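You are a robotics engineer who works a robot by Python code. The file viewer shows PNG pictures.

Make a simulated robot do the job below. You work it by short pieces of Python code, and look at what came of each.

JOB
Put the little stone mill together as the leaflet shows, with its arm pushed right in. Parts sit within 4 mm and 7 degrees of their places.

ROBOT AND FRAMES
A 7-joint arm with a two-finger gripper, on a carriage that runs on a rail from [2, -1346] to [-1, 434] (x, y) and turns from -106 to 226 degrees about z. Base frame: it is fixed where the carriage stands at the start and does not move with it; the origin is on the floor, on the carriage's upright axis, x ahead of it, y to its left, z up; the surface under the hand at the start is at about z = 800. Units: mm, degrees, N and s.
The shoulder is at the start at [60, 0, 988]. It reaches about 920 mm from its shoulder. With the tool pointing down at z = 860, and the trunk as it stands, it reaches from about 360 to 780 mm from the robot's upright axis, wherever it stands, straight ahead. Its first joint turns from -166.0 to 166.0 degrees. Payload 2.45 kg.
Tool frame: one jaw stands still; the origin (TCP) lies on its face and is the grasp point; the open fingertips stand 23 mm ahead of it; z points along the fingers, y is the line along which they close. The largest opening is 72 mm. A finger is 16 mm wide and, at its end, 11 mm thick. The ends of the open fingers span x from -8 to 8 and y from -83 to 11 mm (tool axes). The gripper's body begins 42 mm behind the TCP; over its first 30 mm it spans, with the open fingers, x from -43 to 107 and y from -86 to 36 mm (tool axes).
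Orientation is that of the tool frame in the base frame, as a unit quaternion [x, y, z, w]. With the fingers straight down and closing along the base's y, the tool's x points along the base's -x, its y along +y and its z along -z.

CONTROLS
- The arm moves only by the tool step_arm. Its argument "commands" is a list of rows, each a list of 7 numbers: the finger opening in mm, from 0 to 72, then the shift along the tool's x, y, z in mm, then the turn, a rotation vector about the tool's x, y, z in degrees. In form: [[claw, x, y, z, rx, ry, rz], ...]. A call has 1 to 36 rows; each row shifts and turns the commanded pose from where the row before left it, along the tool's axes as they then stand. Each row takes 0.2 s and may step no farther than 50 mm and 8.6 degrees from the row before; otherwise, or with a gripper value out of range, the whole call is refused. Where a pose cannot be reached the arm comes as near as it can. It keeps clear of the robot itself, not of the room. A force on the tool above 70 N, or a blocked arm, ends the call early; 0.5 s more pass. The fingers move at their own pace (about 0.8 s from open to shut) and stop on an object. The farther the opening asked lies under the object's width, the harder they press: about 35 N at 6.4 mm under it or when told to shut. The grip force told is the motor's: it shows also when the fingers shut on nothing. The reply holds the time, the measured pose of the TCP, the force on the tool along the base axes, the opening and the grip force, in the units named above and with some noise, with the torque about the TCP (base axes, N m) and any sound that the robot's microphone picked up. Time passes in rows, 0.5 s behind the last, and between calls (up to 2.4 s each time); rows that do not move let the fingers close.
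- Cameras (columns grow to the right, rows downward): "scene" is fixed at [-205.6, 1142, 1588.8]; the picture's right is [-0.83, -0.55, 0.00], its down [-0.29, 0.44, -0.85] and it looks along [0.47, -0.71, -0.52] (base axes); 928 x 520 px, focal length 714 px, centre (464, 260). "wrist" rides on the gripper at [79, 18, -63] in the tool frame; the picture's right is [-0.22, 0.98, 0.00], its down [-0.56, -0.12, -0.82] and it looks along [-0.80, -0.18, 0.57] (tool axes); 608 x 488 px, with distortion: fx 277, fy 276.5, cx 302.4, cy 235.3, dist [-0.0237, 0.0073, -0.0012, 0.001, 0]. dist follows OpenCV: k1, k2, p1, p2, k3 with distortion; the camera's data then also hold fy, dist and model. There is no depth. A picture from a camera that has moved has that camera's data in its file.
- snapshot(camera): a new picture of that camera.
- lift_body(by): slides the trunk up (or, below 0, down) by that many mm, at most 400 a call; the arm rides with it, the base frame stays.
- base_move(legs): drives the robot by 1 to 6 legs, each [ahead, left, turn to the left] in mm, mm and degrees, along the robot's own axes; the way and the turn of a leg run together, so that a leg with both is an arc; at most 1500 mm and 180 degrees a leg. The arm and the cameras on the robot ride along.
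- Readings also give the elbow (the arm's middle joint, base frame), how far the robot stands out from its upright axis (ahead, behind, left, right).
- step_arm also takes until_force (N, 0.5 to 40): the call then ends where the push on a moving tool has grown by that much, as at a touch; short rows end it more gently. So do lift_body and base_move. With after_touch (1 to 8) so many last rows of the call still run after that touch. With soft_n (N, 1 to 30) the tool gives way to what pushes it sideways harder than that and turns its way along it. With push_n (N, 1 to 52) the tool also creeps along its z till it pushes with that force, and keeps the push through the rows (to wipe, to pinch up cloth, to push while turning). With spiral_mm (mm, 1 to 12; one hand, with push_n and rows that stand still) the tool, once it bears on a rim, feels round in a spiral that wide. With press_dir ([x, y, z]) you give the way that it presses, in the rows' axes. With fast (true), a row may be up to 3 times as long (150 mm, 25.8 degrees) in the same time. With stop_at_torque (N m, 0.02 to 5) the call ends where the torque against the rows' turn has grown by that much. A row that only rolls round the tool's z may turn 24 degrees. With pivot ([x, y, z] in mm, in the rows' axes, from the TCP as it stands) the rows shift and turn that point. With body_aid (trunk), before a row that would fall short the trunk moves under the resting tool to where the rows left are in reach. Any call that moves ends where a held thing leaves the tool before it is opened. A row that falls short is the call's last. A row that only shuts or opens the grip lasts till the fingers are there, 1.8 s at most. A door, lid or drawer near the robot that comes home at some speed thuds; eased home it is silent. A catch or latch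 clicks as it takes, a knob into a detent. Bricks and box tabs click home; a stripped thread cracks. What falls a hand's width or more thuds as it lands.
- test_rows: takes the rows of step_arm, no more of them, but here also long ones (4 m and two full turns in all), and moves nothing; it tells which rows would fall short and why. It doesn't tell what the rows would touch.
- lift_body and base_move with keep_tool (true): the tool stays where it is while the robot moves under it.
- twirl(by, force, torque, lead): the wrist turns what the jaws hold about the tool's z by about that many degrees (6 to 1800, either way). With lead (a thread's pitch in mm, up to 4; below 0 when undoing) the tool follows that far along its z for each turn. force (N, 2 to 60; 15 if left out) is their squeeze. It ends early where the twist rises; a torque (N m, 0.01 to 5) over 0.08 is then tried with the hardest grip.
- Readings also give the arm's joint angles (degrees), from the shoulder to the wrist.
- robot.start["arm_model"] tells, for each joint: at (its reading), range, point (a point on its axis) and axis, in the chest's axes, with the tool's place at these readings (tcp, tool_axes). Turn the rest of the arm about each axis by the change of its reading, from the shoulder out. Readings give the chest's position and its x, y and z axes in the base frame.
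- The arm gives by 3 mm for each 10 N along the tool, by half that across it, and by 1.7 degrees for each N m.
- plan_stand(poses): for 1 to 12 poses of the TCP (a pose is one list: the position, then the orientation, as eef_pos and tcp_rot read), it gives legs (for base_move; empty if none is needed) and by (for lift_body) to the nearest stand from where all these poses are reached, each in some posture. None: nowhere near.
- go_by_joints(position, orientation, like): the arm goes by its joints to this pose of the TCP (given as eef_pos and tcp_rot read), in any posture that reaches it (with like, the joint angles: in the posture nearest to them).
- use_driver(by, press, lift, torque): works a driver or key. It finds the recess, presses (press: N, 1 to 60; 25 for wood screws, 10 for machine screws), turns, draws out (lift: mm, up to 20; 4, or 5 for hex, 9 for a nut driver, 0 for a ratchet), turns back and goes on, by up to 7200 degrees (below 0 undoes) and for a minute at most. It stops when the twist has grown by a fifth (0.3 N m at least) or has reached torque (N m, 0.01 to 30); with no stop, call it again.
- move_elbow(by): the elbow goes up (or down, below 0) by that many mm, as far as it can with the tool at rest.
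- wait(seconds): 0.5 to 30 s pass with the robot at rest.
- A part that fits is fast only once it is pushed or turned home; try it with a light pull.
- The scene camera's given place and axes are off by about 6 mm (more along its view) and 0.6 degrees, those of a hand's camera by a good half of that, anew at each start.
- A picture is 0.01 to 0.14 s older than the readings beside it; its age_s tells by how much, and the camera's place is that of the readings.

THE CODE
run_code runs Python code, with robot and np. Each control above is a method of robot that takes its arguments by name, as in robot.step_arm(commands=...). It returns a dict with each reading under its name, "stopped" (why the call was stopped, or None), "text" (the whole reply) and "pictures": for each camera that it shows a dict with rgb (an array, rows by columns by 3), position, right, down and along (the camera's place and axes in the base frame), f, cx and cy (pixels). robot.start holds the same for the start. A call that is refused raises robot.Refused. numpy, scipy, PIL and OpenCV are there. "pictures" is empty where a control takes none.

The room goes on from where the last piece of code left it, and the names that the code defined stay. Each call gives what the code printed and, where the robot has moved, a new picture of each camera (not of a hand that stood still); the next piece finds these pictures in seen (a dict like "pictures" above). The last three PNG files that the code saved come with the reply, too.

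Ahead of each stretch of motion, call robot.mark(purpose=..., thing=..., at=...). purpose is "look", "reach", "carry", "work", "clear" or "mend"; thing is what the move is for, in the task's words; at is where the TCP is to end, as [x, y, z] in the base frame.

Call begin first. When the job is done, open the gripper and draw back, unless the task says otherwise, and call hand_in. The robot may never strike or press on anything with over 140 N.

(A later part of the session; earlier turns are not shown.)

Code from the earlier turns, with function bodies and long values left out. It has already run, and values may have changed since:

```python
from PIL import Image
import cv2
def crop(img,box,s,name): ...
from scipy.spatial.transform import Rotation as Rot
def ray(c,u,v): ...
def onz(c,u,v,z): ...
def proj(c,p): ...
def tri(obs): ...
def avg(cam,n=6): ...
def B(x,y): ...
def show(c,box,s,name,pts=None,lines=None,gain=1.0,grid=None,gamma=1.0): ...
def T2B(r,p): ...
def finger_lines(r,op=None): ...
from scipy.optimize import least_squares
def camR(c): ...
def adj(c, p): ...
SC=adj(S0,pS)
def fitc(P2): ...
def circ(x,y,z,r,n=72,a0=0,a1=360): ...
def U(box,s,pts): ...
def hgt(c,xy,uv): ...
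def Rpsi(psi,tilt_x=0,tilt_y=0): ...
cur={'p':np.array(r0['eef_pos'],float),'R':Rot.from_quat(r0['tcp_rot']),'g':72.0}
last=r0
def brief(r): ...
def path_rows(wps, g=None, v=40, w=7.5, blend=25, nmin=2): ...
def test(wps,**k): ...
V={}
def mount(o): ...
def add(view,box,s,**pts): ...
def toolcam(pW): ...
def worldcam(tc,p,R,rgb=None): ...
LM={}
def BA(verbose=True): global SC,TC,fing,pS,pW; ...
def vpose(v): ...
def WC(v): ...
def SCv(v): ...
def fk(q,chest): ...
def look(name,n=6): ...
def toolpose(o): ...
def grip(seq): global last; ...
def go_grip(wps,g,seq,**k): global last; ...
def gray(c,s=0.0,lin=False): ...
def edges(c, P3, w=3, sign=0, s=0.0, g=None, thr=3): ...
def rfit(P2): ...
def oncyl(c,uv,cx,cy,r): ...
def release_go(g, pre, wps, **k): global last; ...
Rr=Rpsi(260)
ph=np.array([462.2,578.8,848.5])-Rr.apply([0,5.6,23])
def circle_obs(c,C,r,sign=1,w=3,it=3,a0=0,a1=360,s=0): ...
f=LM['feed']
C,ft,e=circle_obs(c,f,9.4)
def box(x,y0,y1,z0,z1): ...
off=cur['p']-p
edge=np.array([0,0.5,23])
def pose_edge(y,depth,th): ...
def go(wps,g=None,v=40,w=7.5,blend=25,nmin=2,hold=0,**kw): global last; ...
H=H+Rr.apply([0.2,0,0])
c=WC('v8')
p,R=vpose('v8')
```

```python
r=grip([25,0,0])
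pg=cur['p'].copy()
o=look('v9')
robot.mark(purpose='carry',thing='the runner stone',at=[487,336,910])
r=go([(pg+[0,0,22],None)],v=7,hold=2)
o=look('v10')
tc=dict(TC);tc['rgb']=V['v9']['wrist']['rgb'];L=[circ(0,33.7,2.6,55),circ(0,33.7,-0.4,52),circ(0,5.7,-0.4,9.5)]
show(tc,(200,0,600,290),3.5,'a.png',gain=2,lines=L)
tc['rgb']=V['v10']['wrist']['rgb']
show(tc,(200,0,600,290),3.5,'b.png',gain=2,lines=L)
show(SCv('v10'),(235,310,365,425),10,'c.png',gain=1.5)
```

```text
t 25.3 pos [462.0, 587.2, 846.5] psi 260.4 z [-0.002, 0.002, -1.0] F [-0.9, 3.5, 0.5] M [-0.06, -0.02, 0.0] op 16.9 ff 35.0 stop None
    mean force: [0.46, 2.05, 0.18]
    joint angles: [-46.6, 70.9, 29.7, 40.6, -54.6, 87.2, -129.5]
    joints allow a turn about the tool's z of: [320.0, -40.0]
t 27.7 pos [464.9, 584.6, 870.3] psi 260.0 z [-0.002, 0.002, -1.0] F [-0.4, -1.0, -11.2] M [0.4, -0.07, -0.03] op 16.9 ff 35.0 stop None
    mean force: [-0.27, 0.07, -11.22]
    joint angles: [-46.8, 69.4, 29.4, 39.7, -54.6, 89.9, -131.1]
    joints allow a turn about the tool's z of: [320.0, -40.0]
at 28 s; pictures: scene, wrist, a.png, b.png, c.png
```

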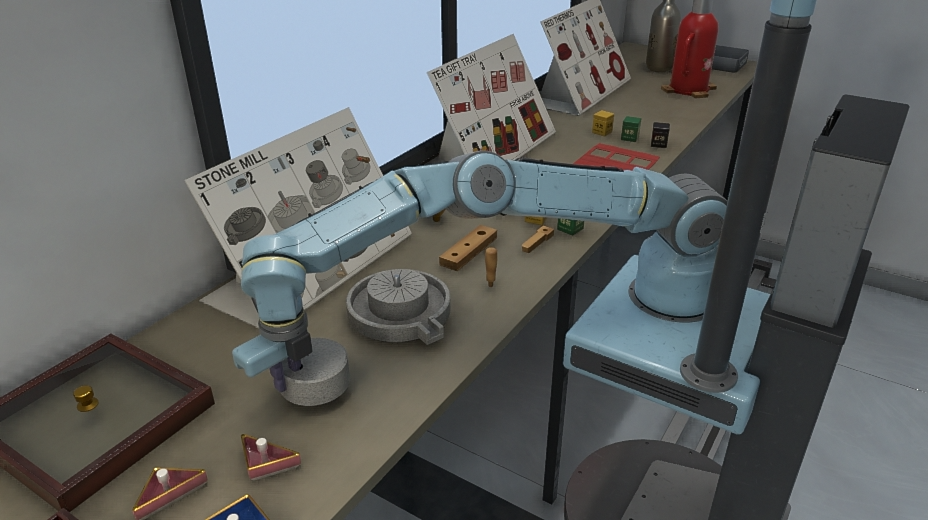

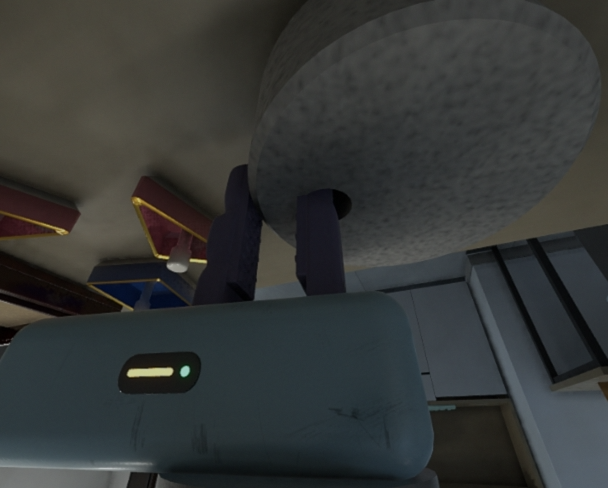

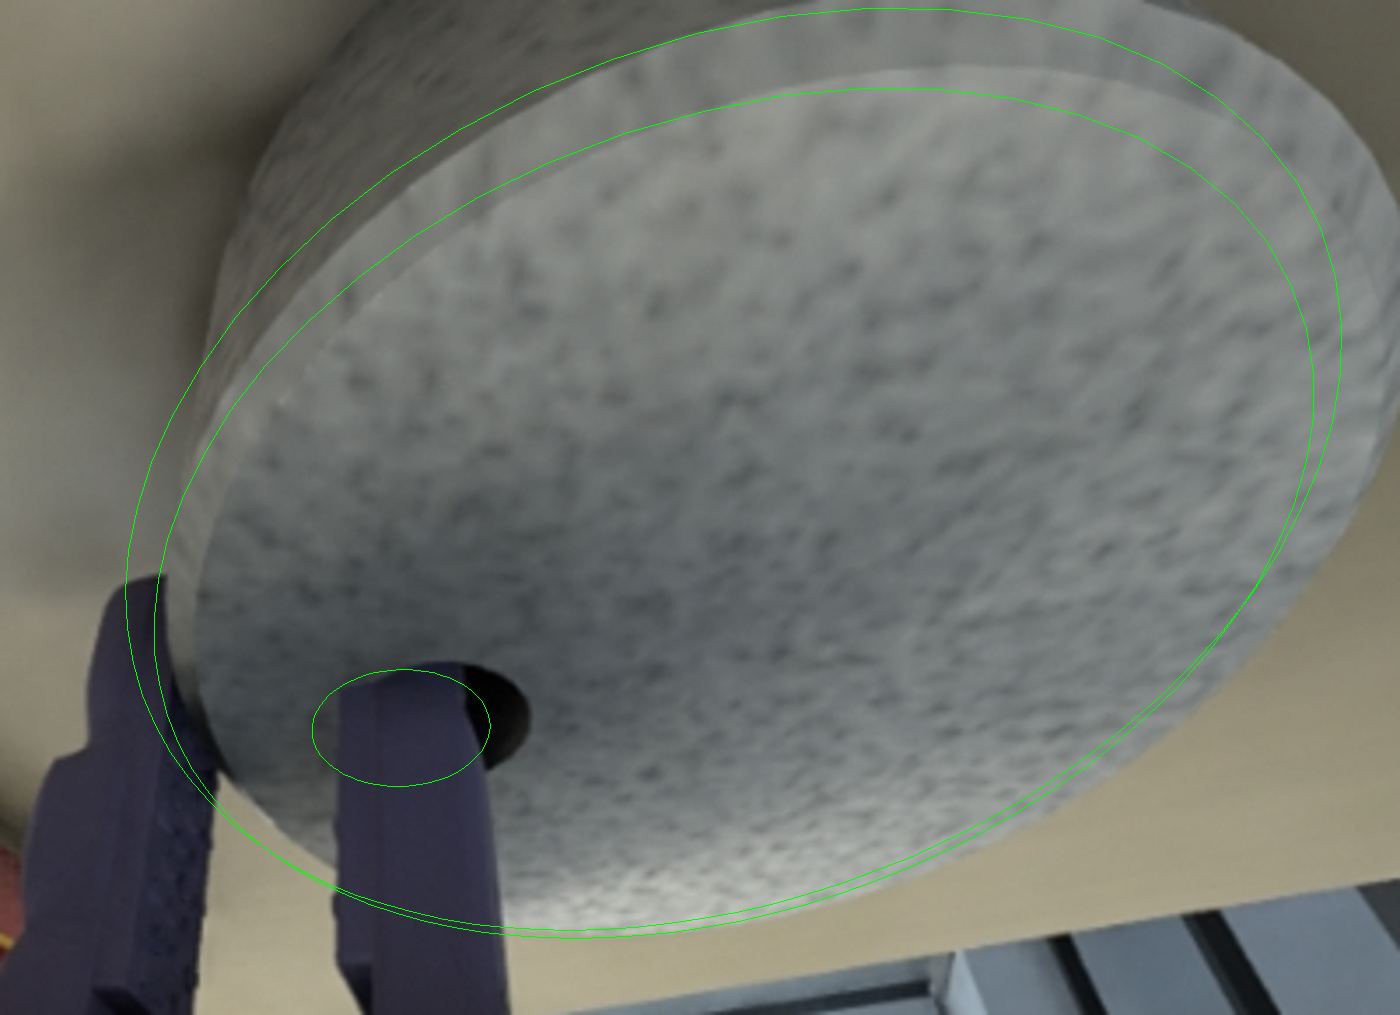

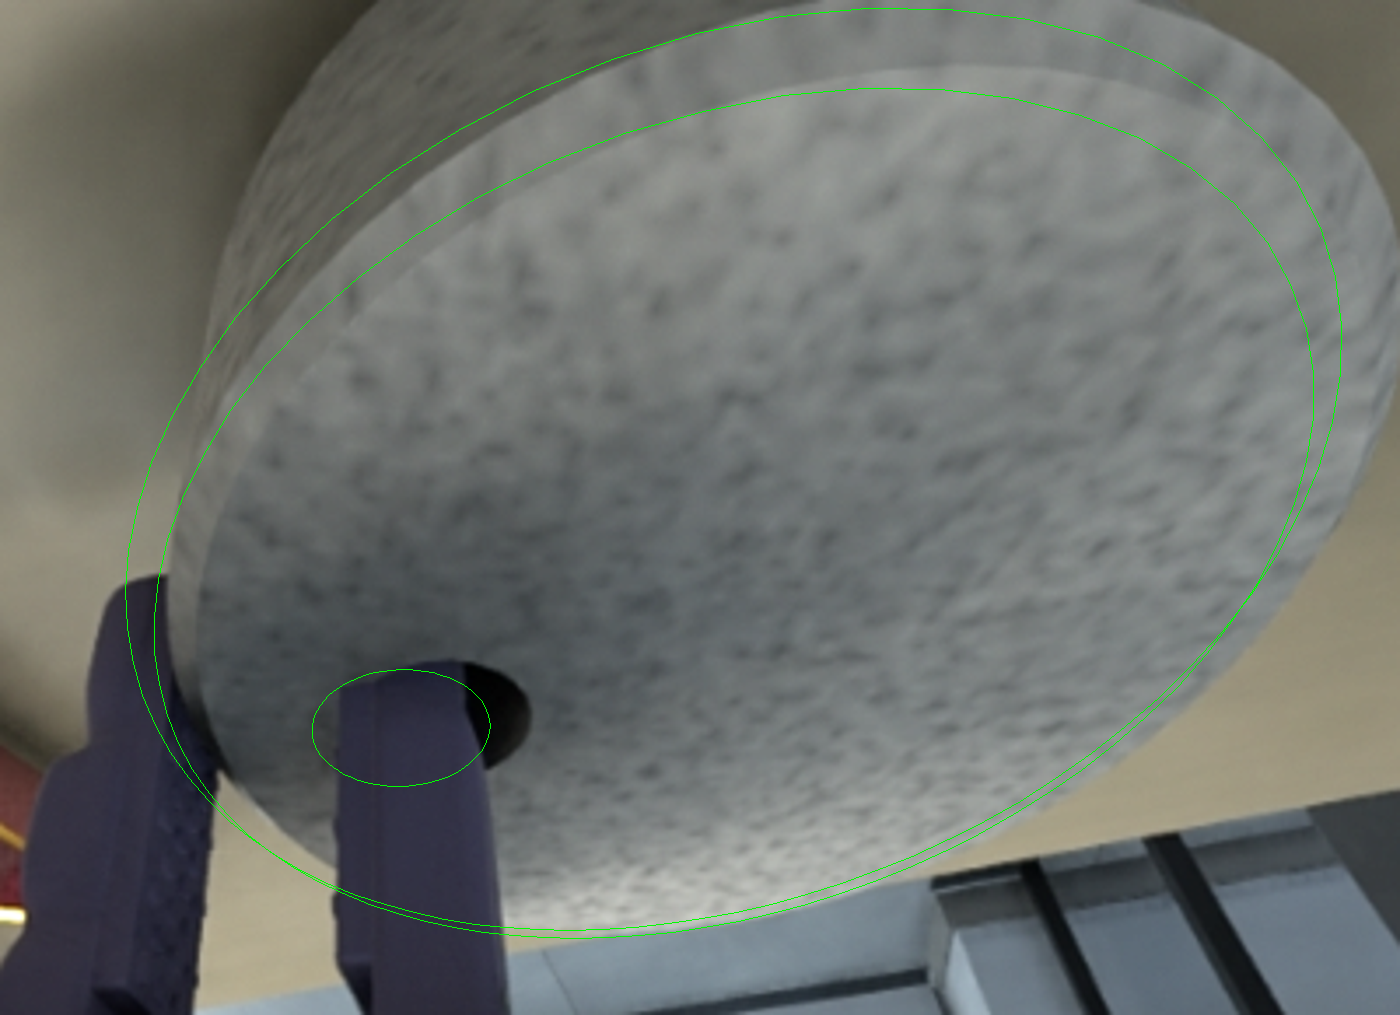

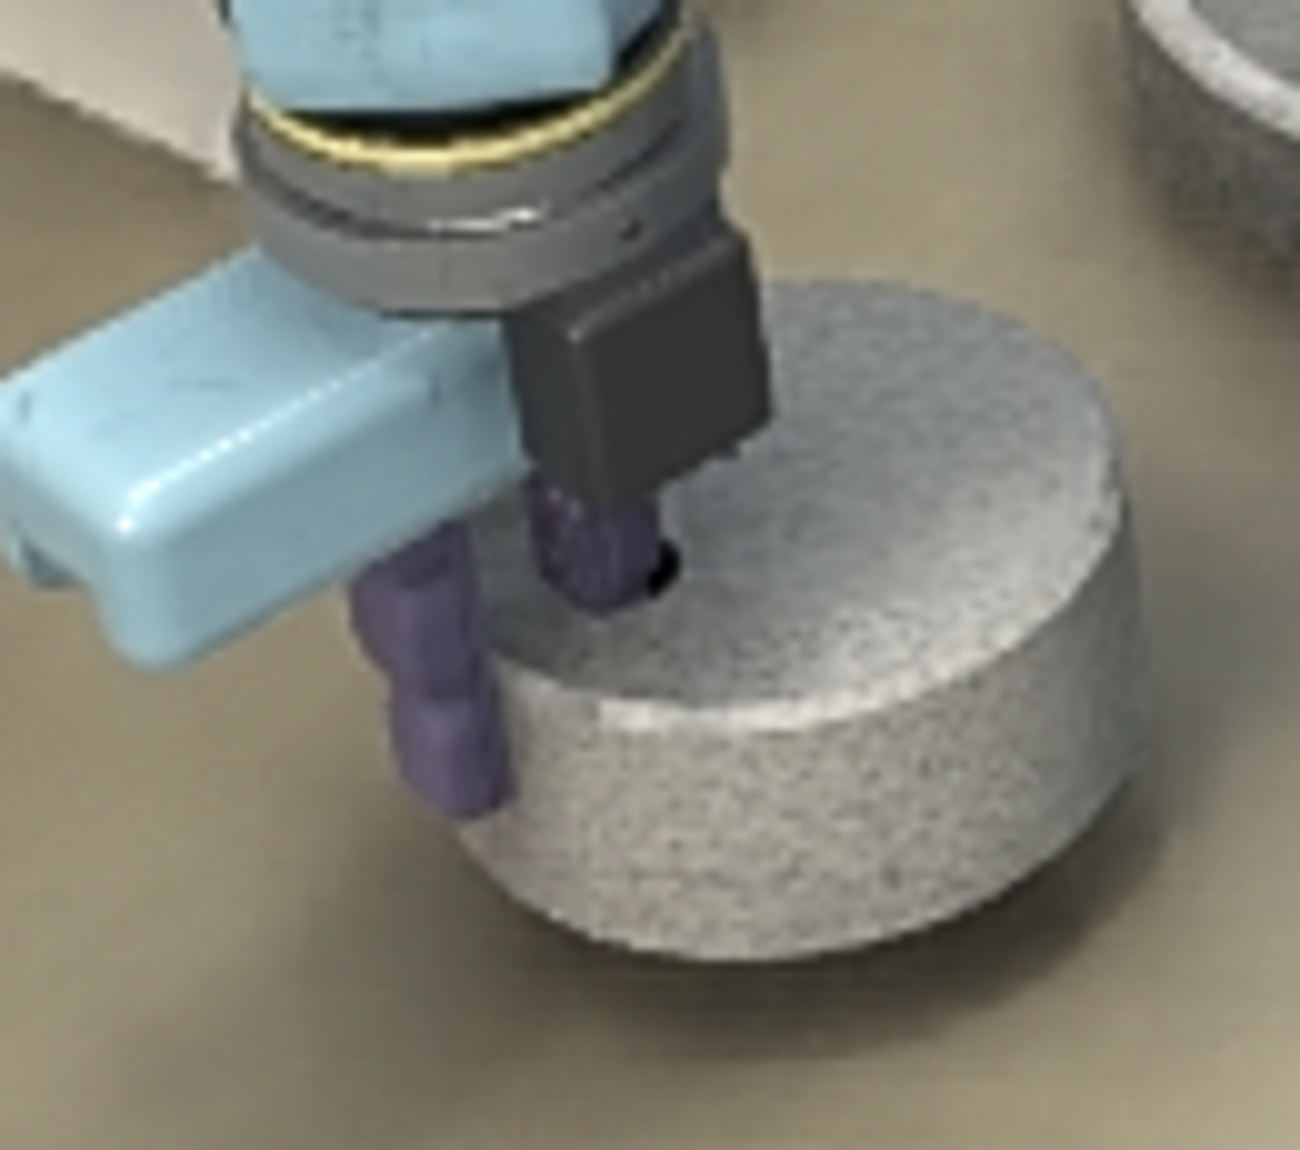

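```python
def fit_stone(c,sets,x0,up,prior=None):
    # x: centre of top face (3), lean (2, deg); sets: (radius, depth below top, pixels)
    def res(x):
        Rs=Rot.from_rotvec(np.radians([x[3],x[4],0]));n=Rs.apply([0,0,up]);out=[]
        for cam,rad,dp,px in sets:
            C0=x[:3]-n*dp
            for q in px:
                o,d=ray(cam,*q);P_=o+d*((C0-o)@n)/(d@n);e=P_-C0;Q=C0+e/np.linalg.norm(e)*rad
                t=np.cross(n,e);t/=np.linalg.norm(t);a,b=proj(cam,[Q,Q+t*.1]);t2=(b-a)/np.linalg.norm(b-a);dq=np.array(q)-a;out.append(dq[0]*t2[1]-dq[1]*t2[0])
        if prior is not None: out+=list((x-x0)/prior*.3)
        return np.array(out)
    s=least_squares(res,x0,loss='cauchy',f_scale=.4);print('stone',s.x,'med',np.median(np.abs(s.fun)),'sd',np.sqrt(np.diag(np.linalg.inv(s.jac.T@s.jac)))*.3,len(s.fun));return s.x
def scirc(x,rad,dp,up,a0=0,a1=360,n=72,off=(0,0)):
    Rs=Rot.from_rotvec(np.radians([x[3],x[4],0]));return Rs.apply(circ(off[0],off[1],-up*dp,rad,n,a0,a1))+x[:3]
def stone_in_hand(v,x):
    tc=dict(TC);tc['rgb']=V[v]['wrist']['rgb']
    rb=tc['rgb'][...,0].astype(float)-tc['rgb'][...,2]
    for w in(4,2.5):
        e1=edges(tc,scirc(x,52,0,-1,-45,40,40),w,0,0.8,thr=.8)
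        e2=edges(tc,scirc(x,55,3,-1,-65,-15,30),w,0,0.8,thr=1)
        e3=edges(tc,scirc(x,55,3,-1,30,110,40),w,0,0.6,thr=1)
        e4=edges(tc,scirc(x,52,0,-1,135,212,40),w,0,0.6,thr=1)
        x=fit_stone(tc,[(tc,52,0,e1),(tc,55,3,e2),(tc,55,3,e3),(tc,52,0,e4)],x,-1)
    return x,tc
xs,tc=stone_in_hand('v9',np.array([0.3,37.8,-0.3,0,0]))
xs,tc=stone_in_hand('v10',xs)
show(tc,(230,0,608,290),4,'a.png',gain=2,lines=[scirc(xs,52,0,-1),scirc(xs,55,3,-1),scirc(xs,9.5,0,-1,off=(0,-28))])
b=LM['bed'];zr=LM['sp1'][2]
sp=[onz(SC,*q,zr) for q in U((335,255),10,[(926,788),(1087,716)])];print(sp,np.linalg.norm(sp[0]-sp[1]))
m=(sp[0]+sp[1])/2-b;print('spout dir',np.degrees(np.arctan2(m[1],m[0])),np.linalg.norm(m[:2]))
m=LM['sp1']-b;print(np.degrees(np.arctan2(m[1],m[0])-np.arcsin(16/np.linalg.norm(m[:2]))))
show(SCv('v10'),(380,262,415,297),28,'b.png',gain=1.3,lines=[circ(b[0],b[1],884,4.5),circ(b[0],b[1],882.5,6),circ(*b,8)])
```

```text
stone [ 0.28 37.9  -0.58 -0.24  0.05] med 0.18657833101863672 sd [0.03 0.03 0.06 0.06 0.04] 143
stone [ 0.28 37.89 -0.6  -0.24  0.04] med 0.16469256709427998 sd [0.02 0.03 0.06 0.06 0.04] 137
stone [ 0.1  37.94 -0.17  0.23  0.  ] med 0.16793588738276496 sd [0.02 0.03 0.06 0.07 0.04] 133
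stone [ 0.09 37.96 -0.13  0.22 -0.  ] med 0.16995297731200726 sd [0.02 0.03 0.06 0.07 0.04] 136
[array([367.79, 365.  , 836.  ]), array([356.02, 333.63, 836.  ])] 33.51306446045104
spout dir 158.4524593103311 122.29398210441693
158.90794897813169
at 28 s; pictures: a.png, b.png
```

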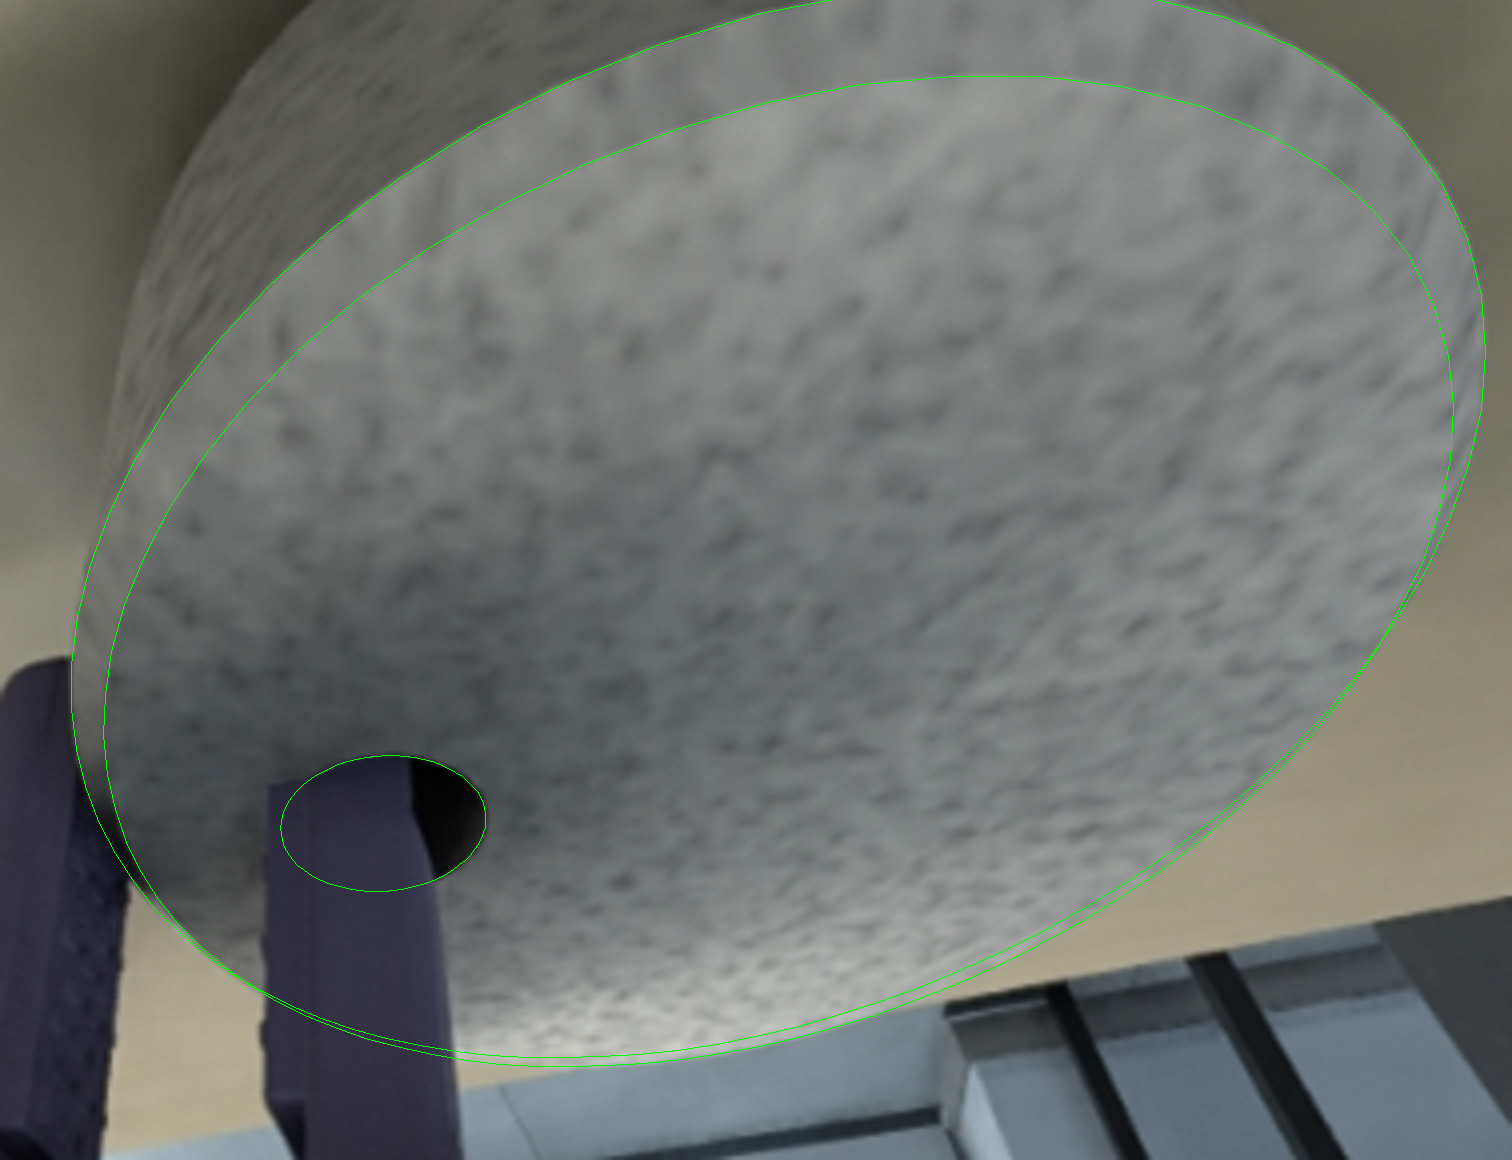

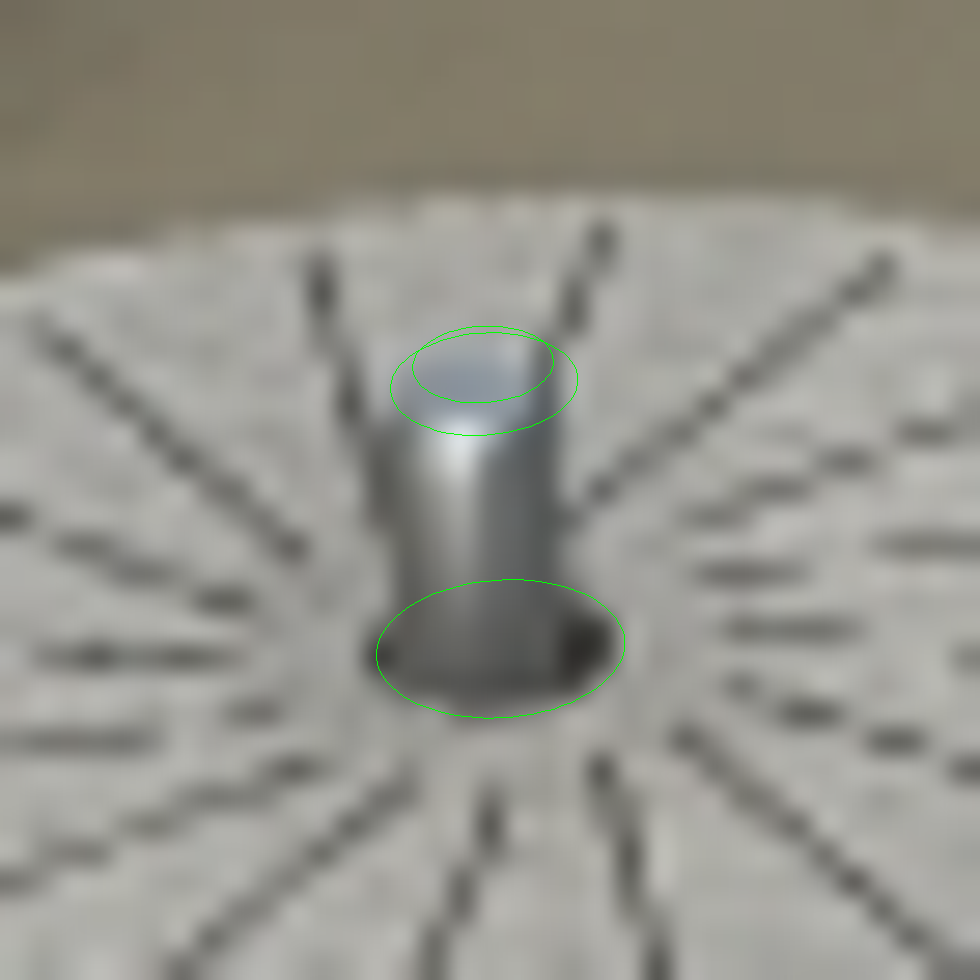

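```python
Rd=Rpsi(248.6);tgt=np.array([b[0]+.4,b[1]+.3,b[2]+48])
pd=tgt-Rd.apply([0.1,37.85,-0.15])+[0.3,0,0.2]
wp=[([465,575,935],Rpsi(259)),([pd[0]-2,pd[1]+20,958],Rpsi(249.2)),(pd+[0,0,28],Rd)]
test(wp,v=26)
robot.mark(purpose='carry',thing='the runner stone',at=pd.tolist())
r=go(wp,v=26,blend=25)
o=look('v11');xs,tc=stone_in_hand('v11',xs);p,R=vpose('v11');print(p,cur['p'],'stone',p+R.apply(xs[:3]),tgt)
sc=p+R.apply(xs[:3])
L=[circ(*b,55),circ(b[0],b[1],zr,95),circ(b[0],b[1],zr,87),circ(sc[0],sc[1],sc[2]-3,55),circ(sc[0],sc[1],sc[2]-48,55)]
show(SCv('v11'),(335,205,465,345),9,'a.png',gain=1.3,lines=L)
show(WC('v11'),(100,0,608,300),3,'b.png',gain=2,lines=L)
```

```text
15 every row is in reach
t 31.7 pos [490.1, 340.6, 936.7] psi 248.9 z [-0.004, 0.001, -1.0] F [-0.3, -0.1, -11.6] M [0.4, -0.15, 0.0] op 16.9 ff 34.7 stop None
    joint angles: [-15.6, 41.2, 35.8, 92.2, -45.5, 65.5, -116.2]
    joints allow a turn about the tool's z of: [360.0, -60.0]
stone [ 0.1  37.94 -0.06  0.27  0.02] med 0.2330580926487935 sd [0.03 0.03 0.06 0.07 0.04] 134
stone [ 0.1  37.95 -0.05  0.26  0.01] med 0.18857045821696802 sd [0.02 0.03 0.05 0.07 0.04] 121
[490.32 340.48 937.25] [490.07 339.98 938.07] stone [476.74 305.04 937.3 ] [476.05 304.7  910.02]
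at 32 s; pictures: scene, wrist, a.png, b.png
```

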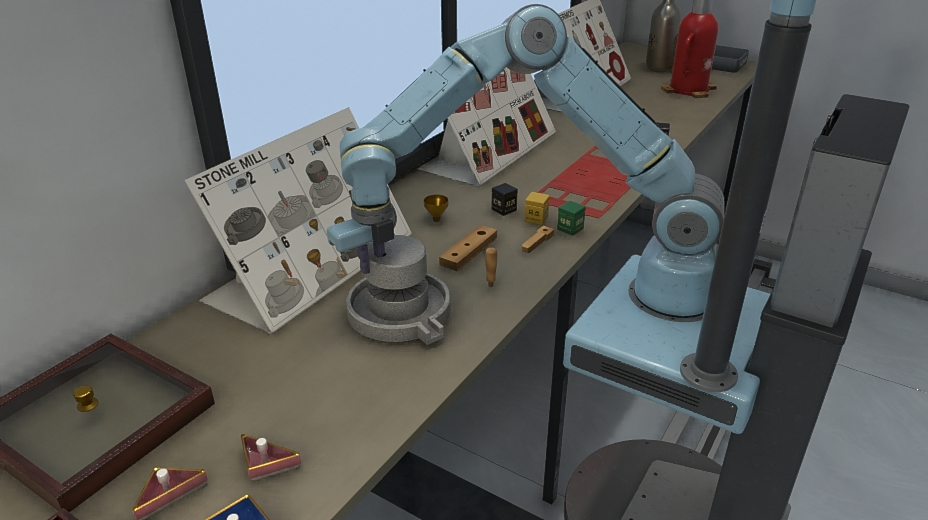

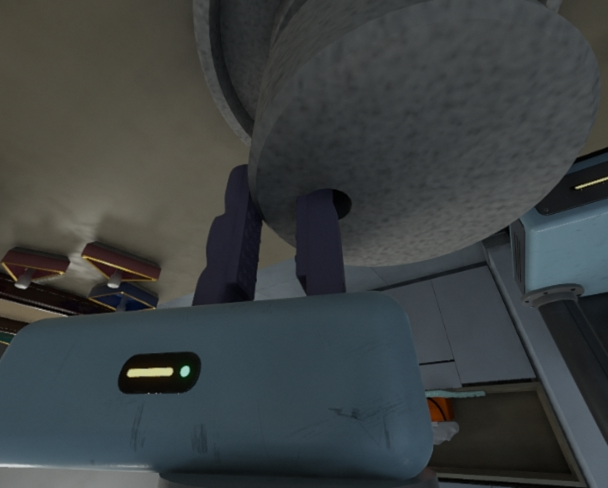

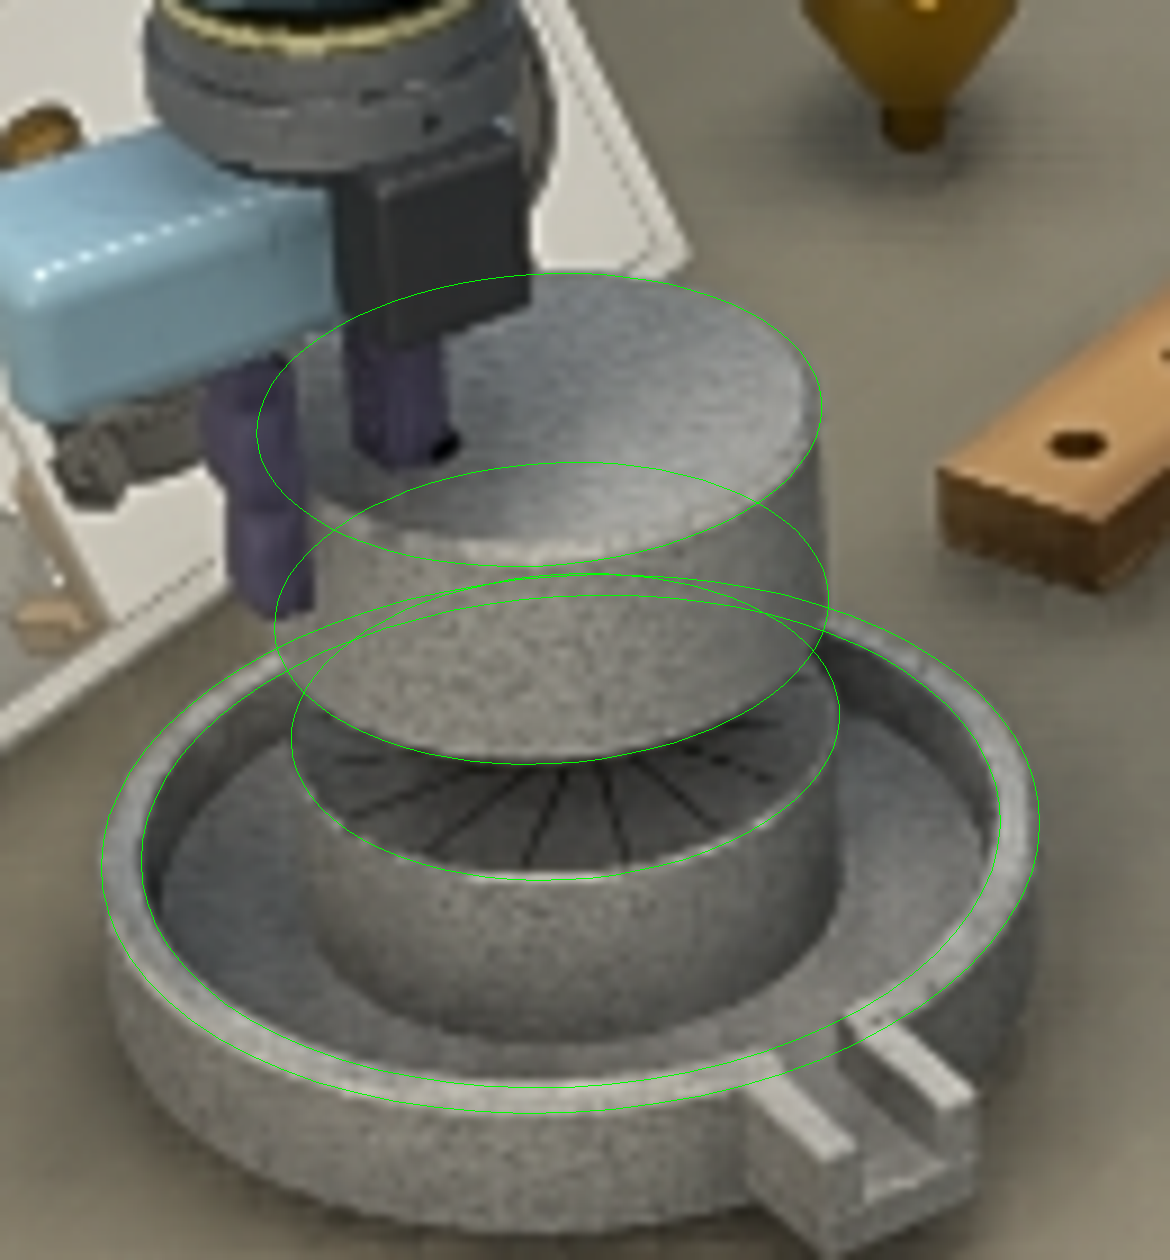

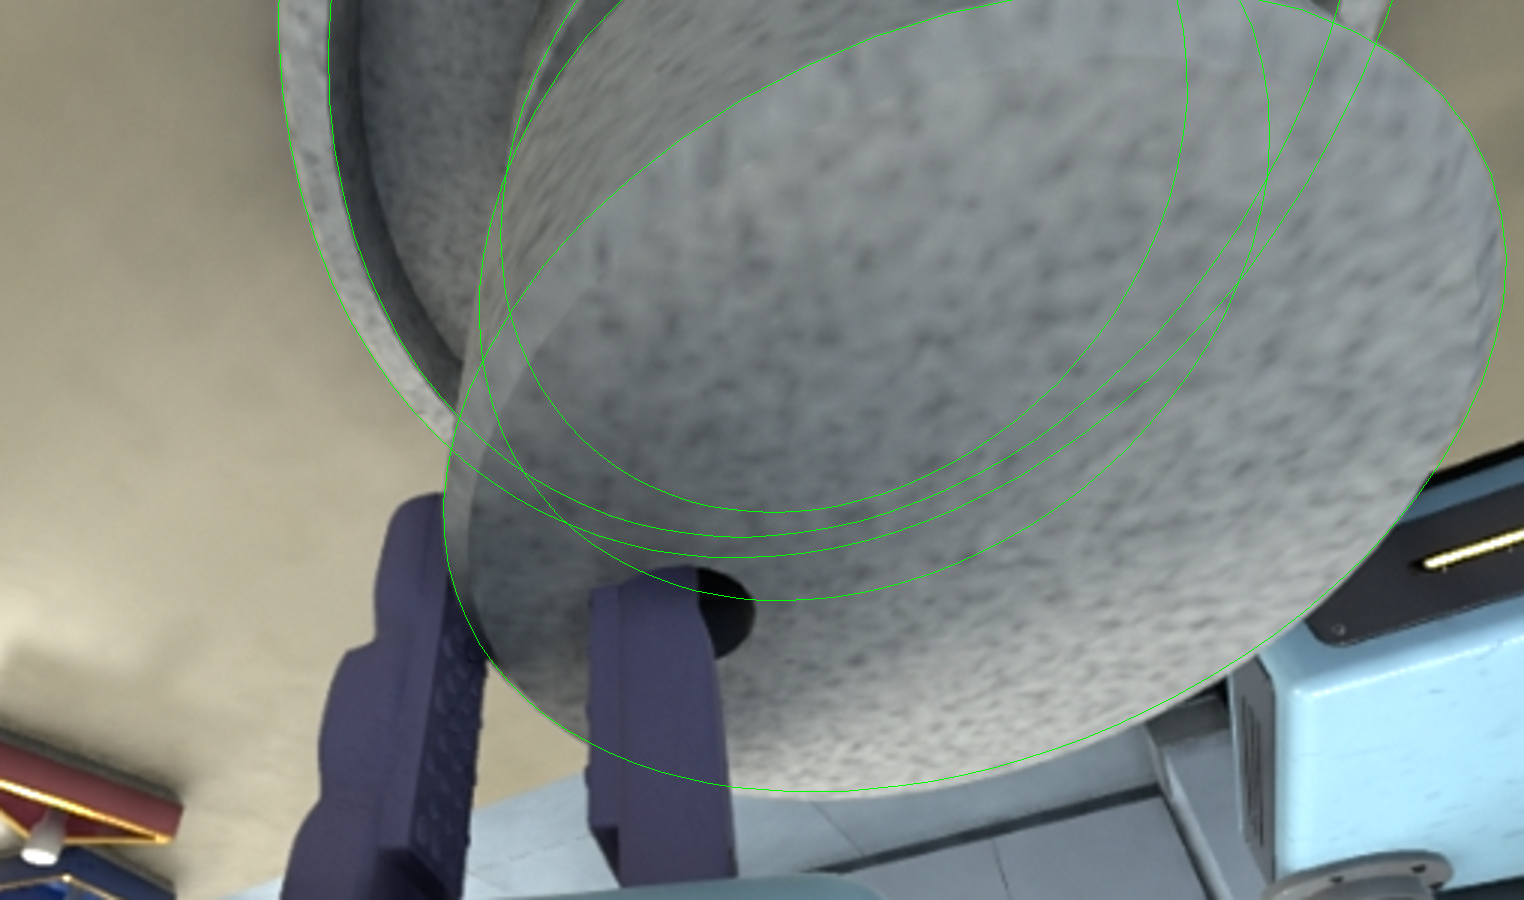

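```python
pd=pd+[-0.5,-0.5,0]
robot.mark(purpose='carry',thing='the runner stone',at=pd.tolist())
r=go([(pd+[0,0,25.5],None),(pd+[0,0,-5],None)],v=3,blend=1,until_force=10)
o=look('v12');xs,tc=stone_in_hand('v12',xs);p,R=vpose('v12');sc=p+R.apply(xs[:3]);print(p,cur['p'],'stone',sc,tgt)
show(SCv('v12'),(335,205,465,345),9,'a.png',gain=1.3)
```

```text
t 35.0 pos [489.6, 340.4, 910.0] psi 248.9 z [-0.005, -0.005, -1.0] F [-0.3, 0.3, -10.0] M [0.38, -0.21, 0.01] op 16.9 ff 34.8 stop stopped in row 14: the force on the tool changed by as much as was asked; the commanded pose now lies on the row's line, as far along as the tool got
    joint angles: [-16.2, 43.3, 34.8, 93.7, -46.1, 61.7, -113.5]
    joints allow a turn about the tool's z of: [360.0, -70.0]
    stopped in row 14: the force on the tool changed by as much as was asked; the commanded pose now lies on the row's line, as far along as the tool got
stone [ 0.12 37.91 -0.22  0.16  0.12] med 0.25724664556331045 sd [0.03 0.04 0.06 0.08 0.05] 127
stone [ 0.12 37.92 -0.23  0.24  0.1 ] med 0.22002579936276007 sd [0.03 0.03 0.06 0.07 0.05] 118
[489.57 340.16 909.9 ] [489.57 339.48 910.02] stone [476.01 304.75 910.29] [476.05 304.7  910.02]
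at 35 s; pictures: scene, wrist, a.png
```

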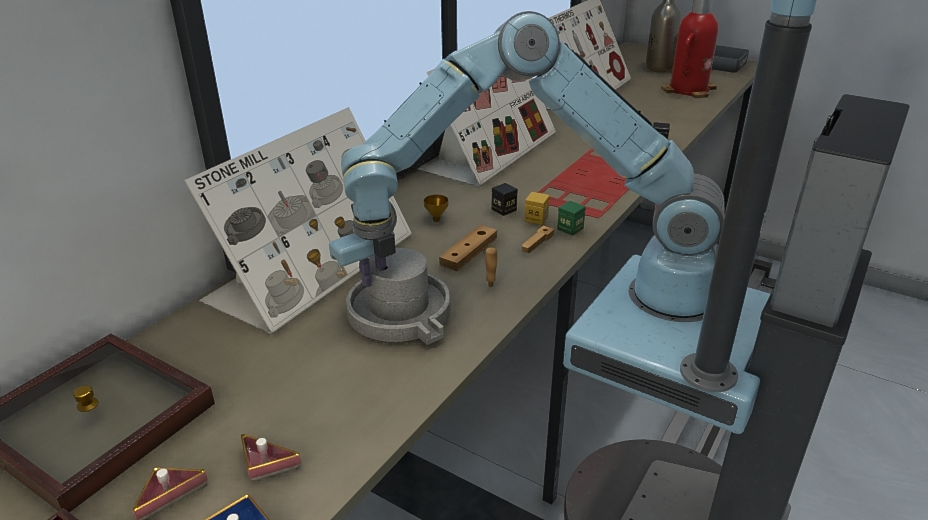

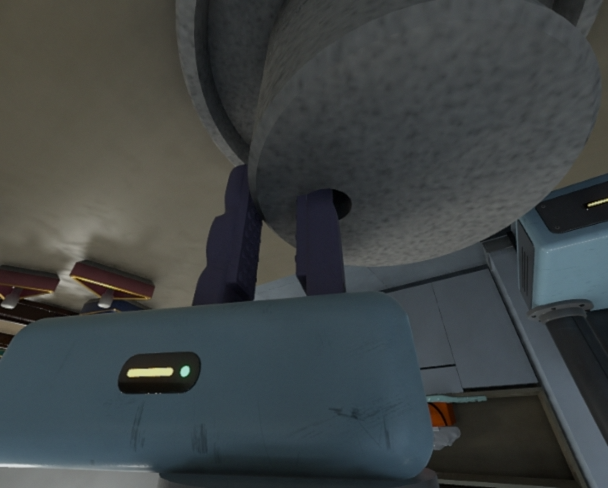

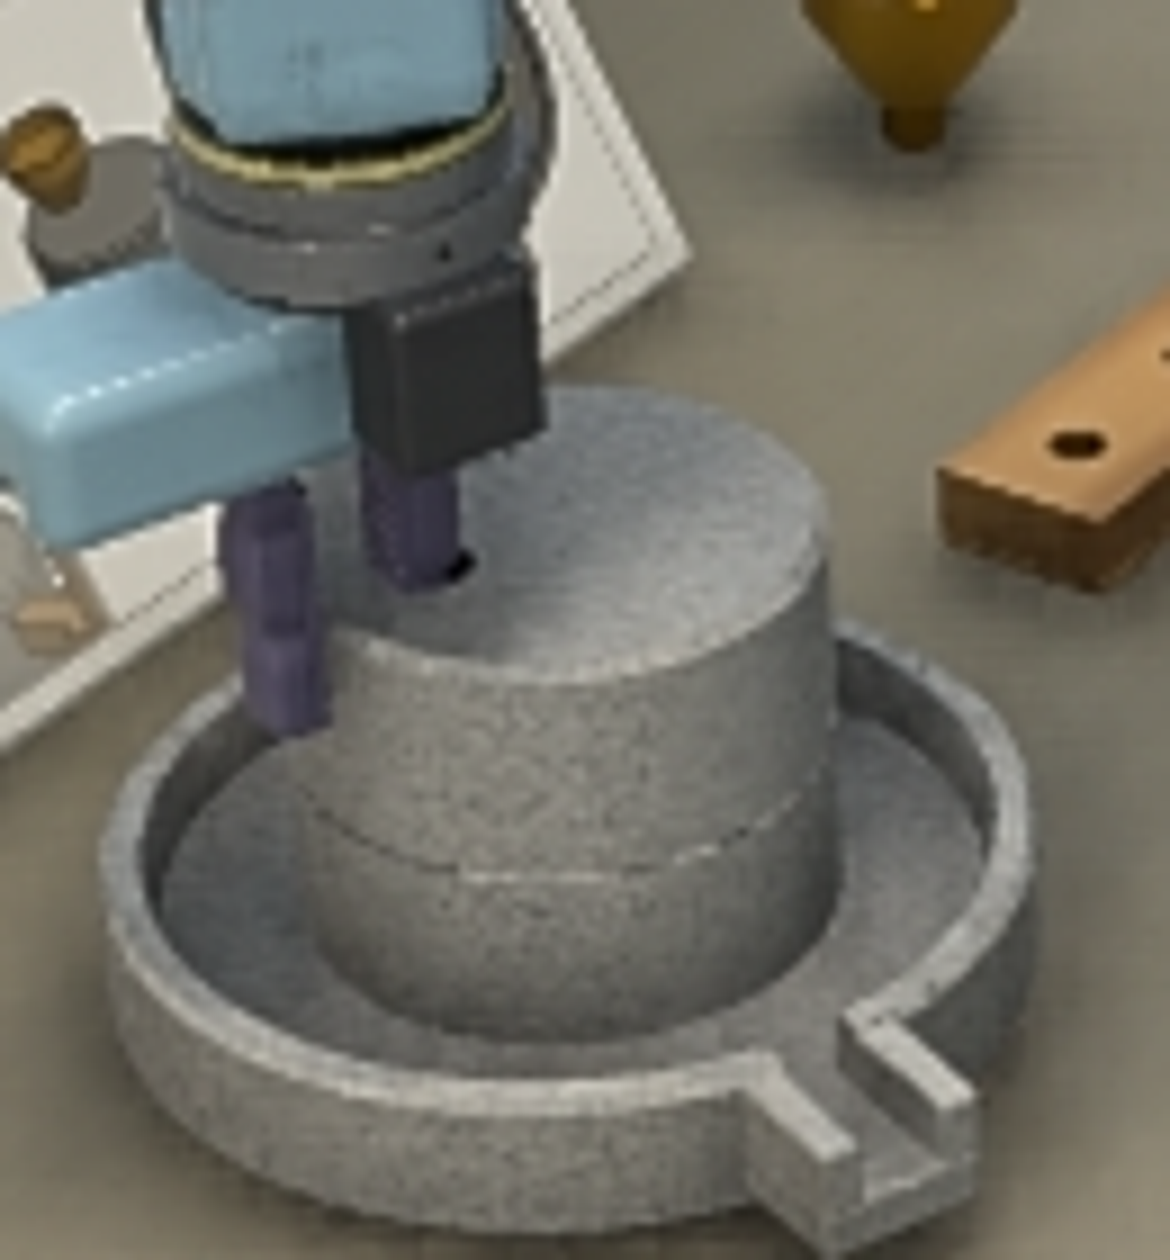

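```python
za=815.5
print('v3 tip',[onz(WC('v3'),*q,za) for q in U((0,0),3.5,[(1098,0),(1113,133),(1140,168),(1291,139),(1316,92),(1319,0)])])
print('v2 tip',[onz(WC('v2'),*q,za) for q in U((60,0),4,[(1008,0),(1015,60),(1041,98),(1193,66),(1216,15)])])
show(SC,(515,218,560,258),28,'a.png',gain=1.3)
c=WC('v1')
ring=U((30,190),10,[(143,550),(220,340),(420,185),(620,146),(800,185),(960,320),(991,450),(960,580),(700,808),(500,850),(300,790),(185,680)])
feat=U((30,190),10,[(927,125),(1001,192),(1000,685),(906,783),(920,197),(527,588),(752,328),(800,368)])
cen=tri([(c,*U((30,190),10,[(592,497)])[0]),(SC,*B(490,180))]);print(cen)
def plane_pts(c,px,a):
    Rp=Rot.from_euler('zy',[0,0]).from_euler('yz',a,degrees=True);n=Rp.apply([0,0,1]);out=[]
    for q in px:
        o_,d=ray(c,*q);out.append(Rp.inv().apply(o_+d*((cen[0]-o_)@n)/(d@n)-cen[0])[:2])
    return np.array(out),Rp
s=least_squares(lambda a:(lambda P_:np.linalg.norm(P_-fitc(P_)[:2],axis=1)/fitc(P_)[2]-1)(plane_pts(c,ring,a)[0]),[-60,0]);print(s.x)
P_,Rp=plane_pts(c,ring,s.x);fc=fitc(P_);F_=(plane_pts(c,feat,s.x)[0]-fc[:2])*95.7/fc[2];print(F_)
g=np.linspace(-150,150,900)*fc[2]/95.7;X,Y=np.meshgrid(g,g);Q=Rp.apply(np.c_[fc[0]-Y.ravel(),fc[1]-X.ravel(),0*X.ravel()])+cen[0];q=proj(c,Q).reshape(900,900,2).astype(np.float32)
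Image.fromarray(np.clip(cv2.remap(c['rgb'],q[...,0],q[...,1],cv2.INTER_CUBIC)*2.0,0,255).astype(np.uint8)).save('b.png')
```

```text
v3 tip [array([391.57, -23.  , 815.5 ]), array([392.03, -13.16, 815.5 ]), array([390.04,  -9.78, 815.5 ]), array([376.07,  -9.12, 815.5 ]), array([373.78, -12.37, 815.5 ]), array([373.47, -18.98, 815.5 ])]
v2 tip [array([391.79, -17.62, 815.5 ]), array([391.99, -13.16, 815.5 ]), array([390.14,  -9.72, 815.5 ]), array([375.98,  -9.15, 815.5 ]), array([373.74, -12.53, 815.5 ])]
(array([663.44, 111.86, 864.42]), [array([ 0.8, -0.6]), array([-0.2, -0.4])])
[-59.76   1.72]
[[-124.72  -12.84]
 [-124.23   15.72]
 [ -16.11  122.73]
 [  20.61  121.27]
 [-108.9     0.14]
 [  28.64   -0.28]
 [ -55.07   -7.  ]
 [ -54.22   10.2 ]]
at 35 s; pictures: a.png, b.png
```

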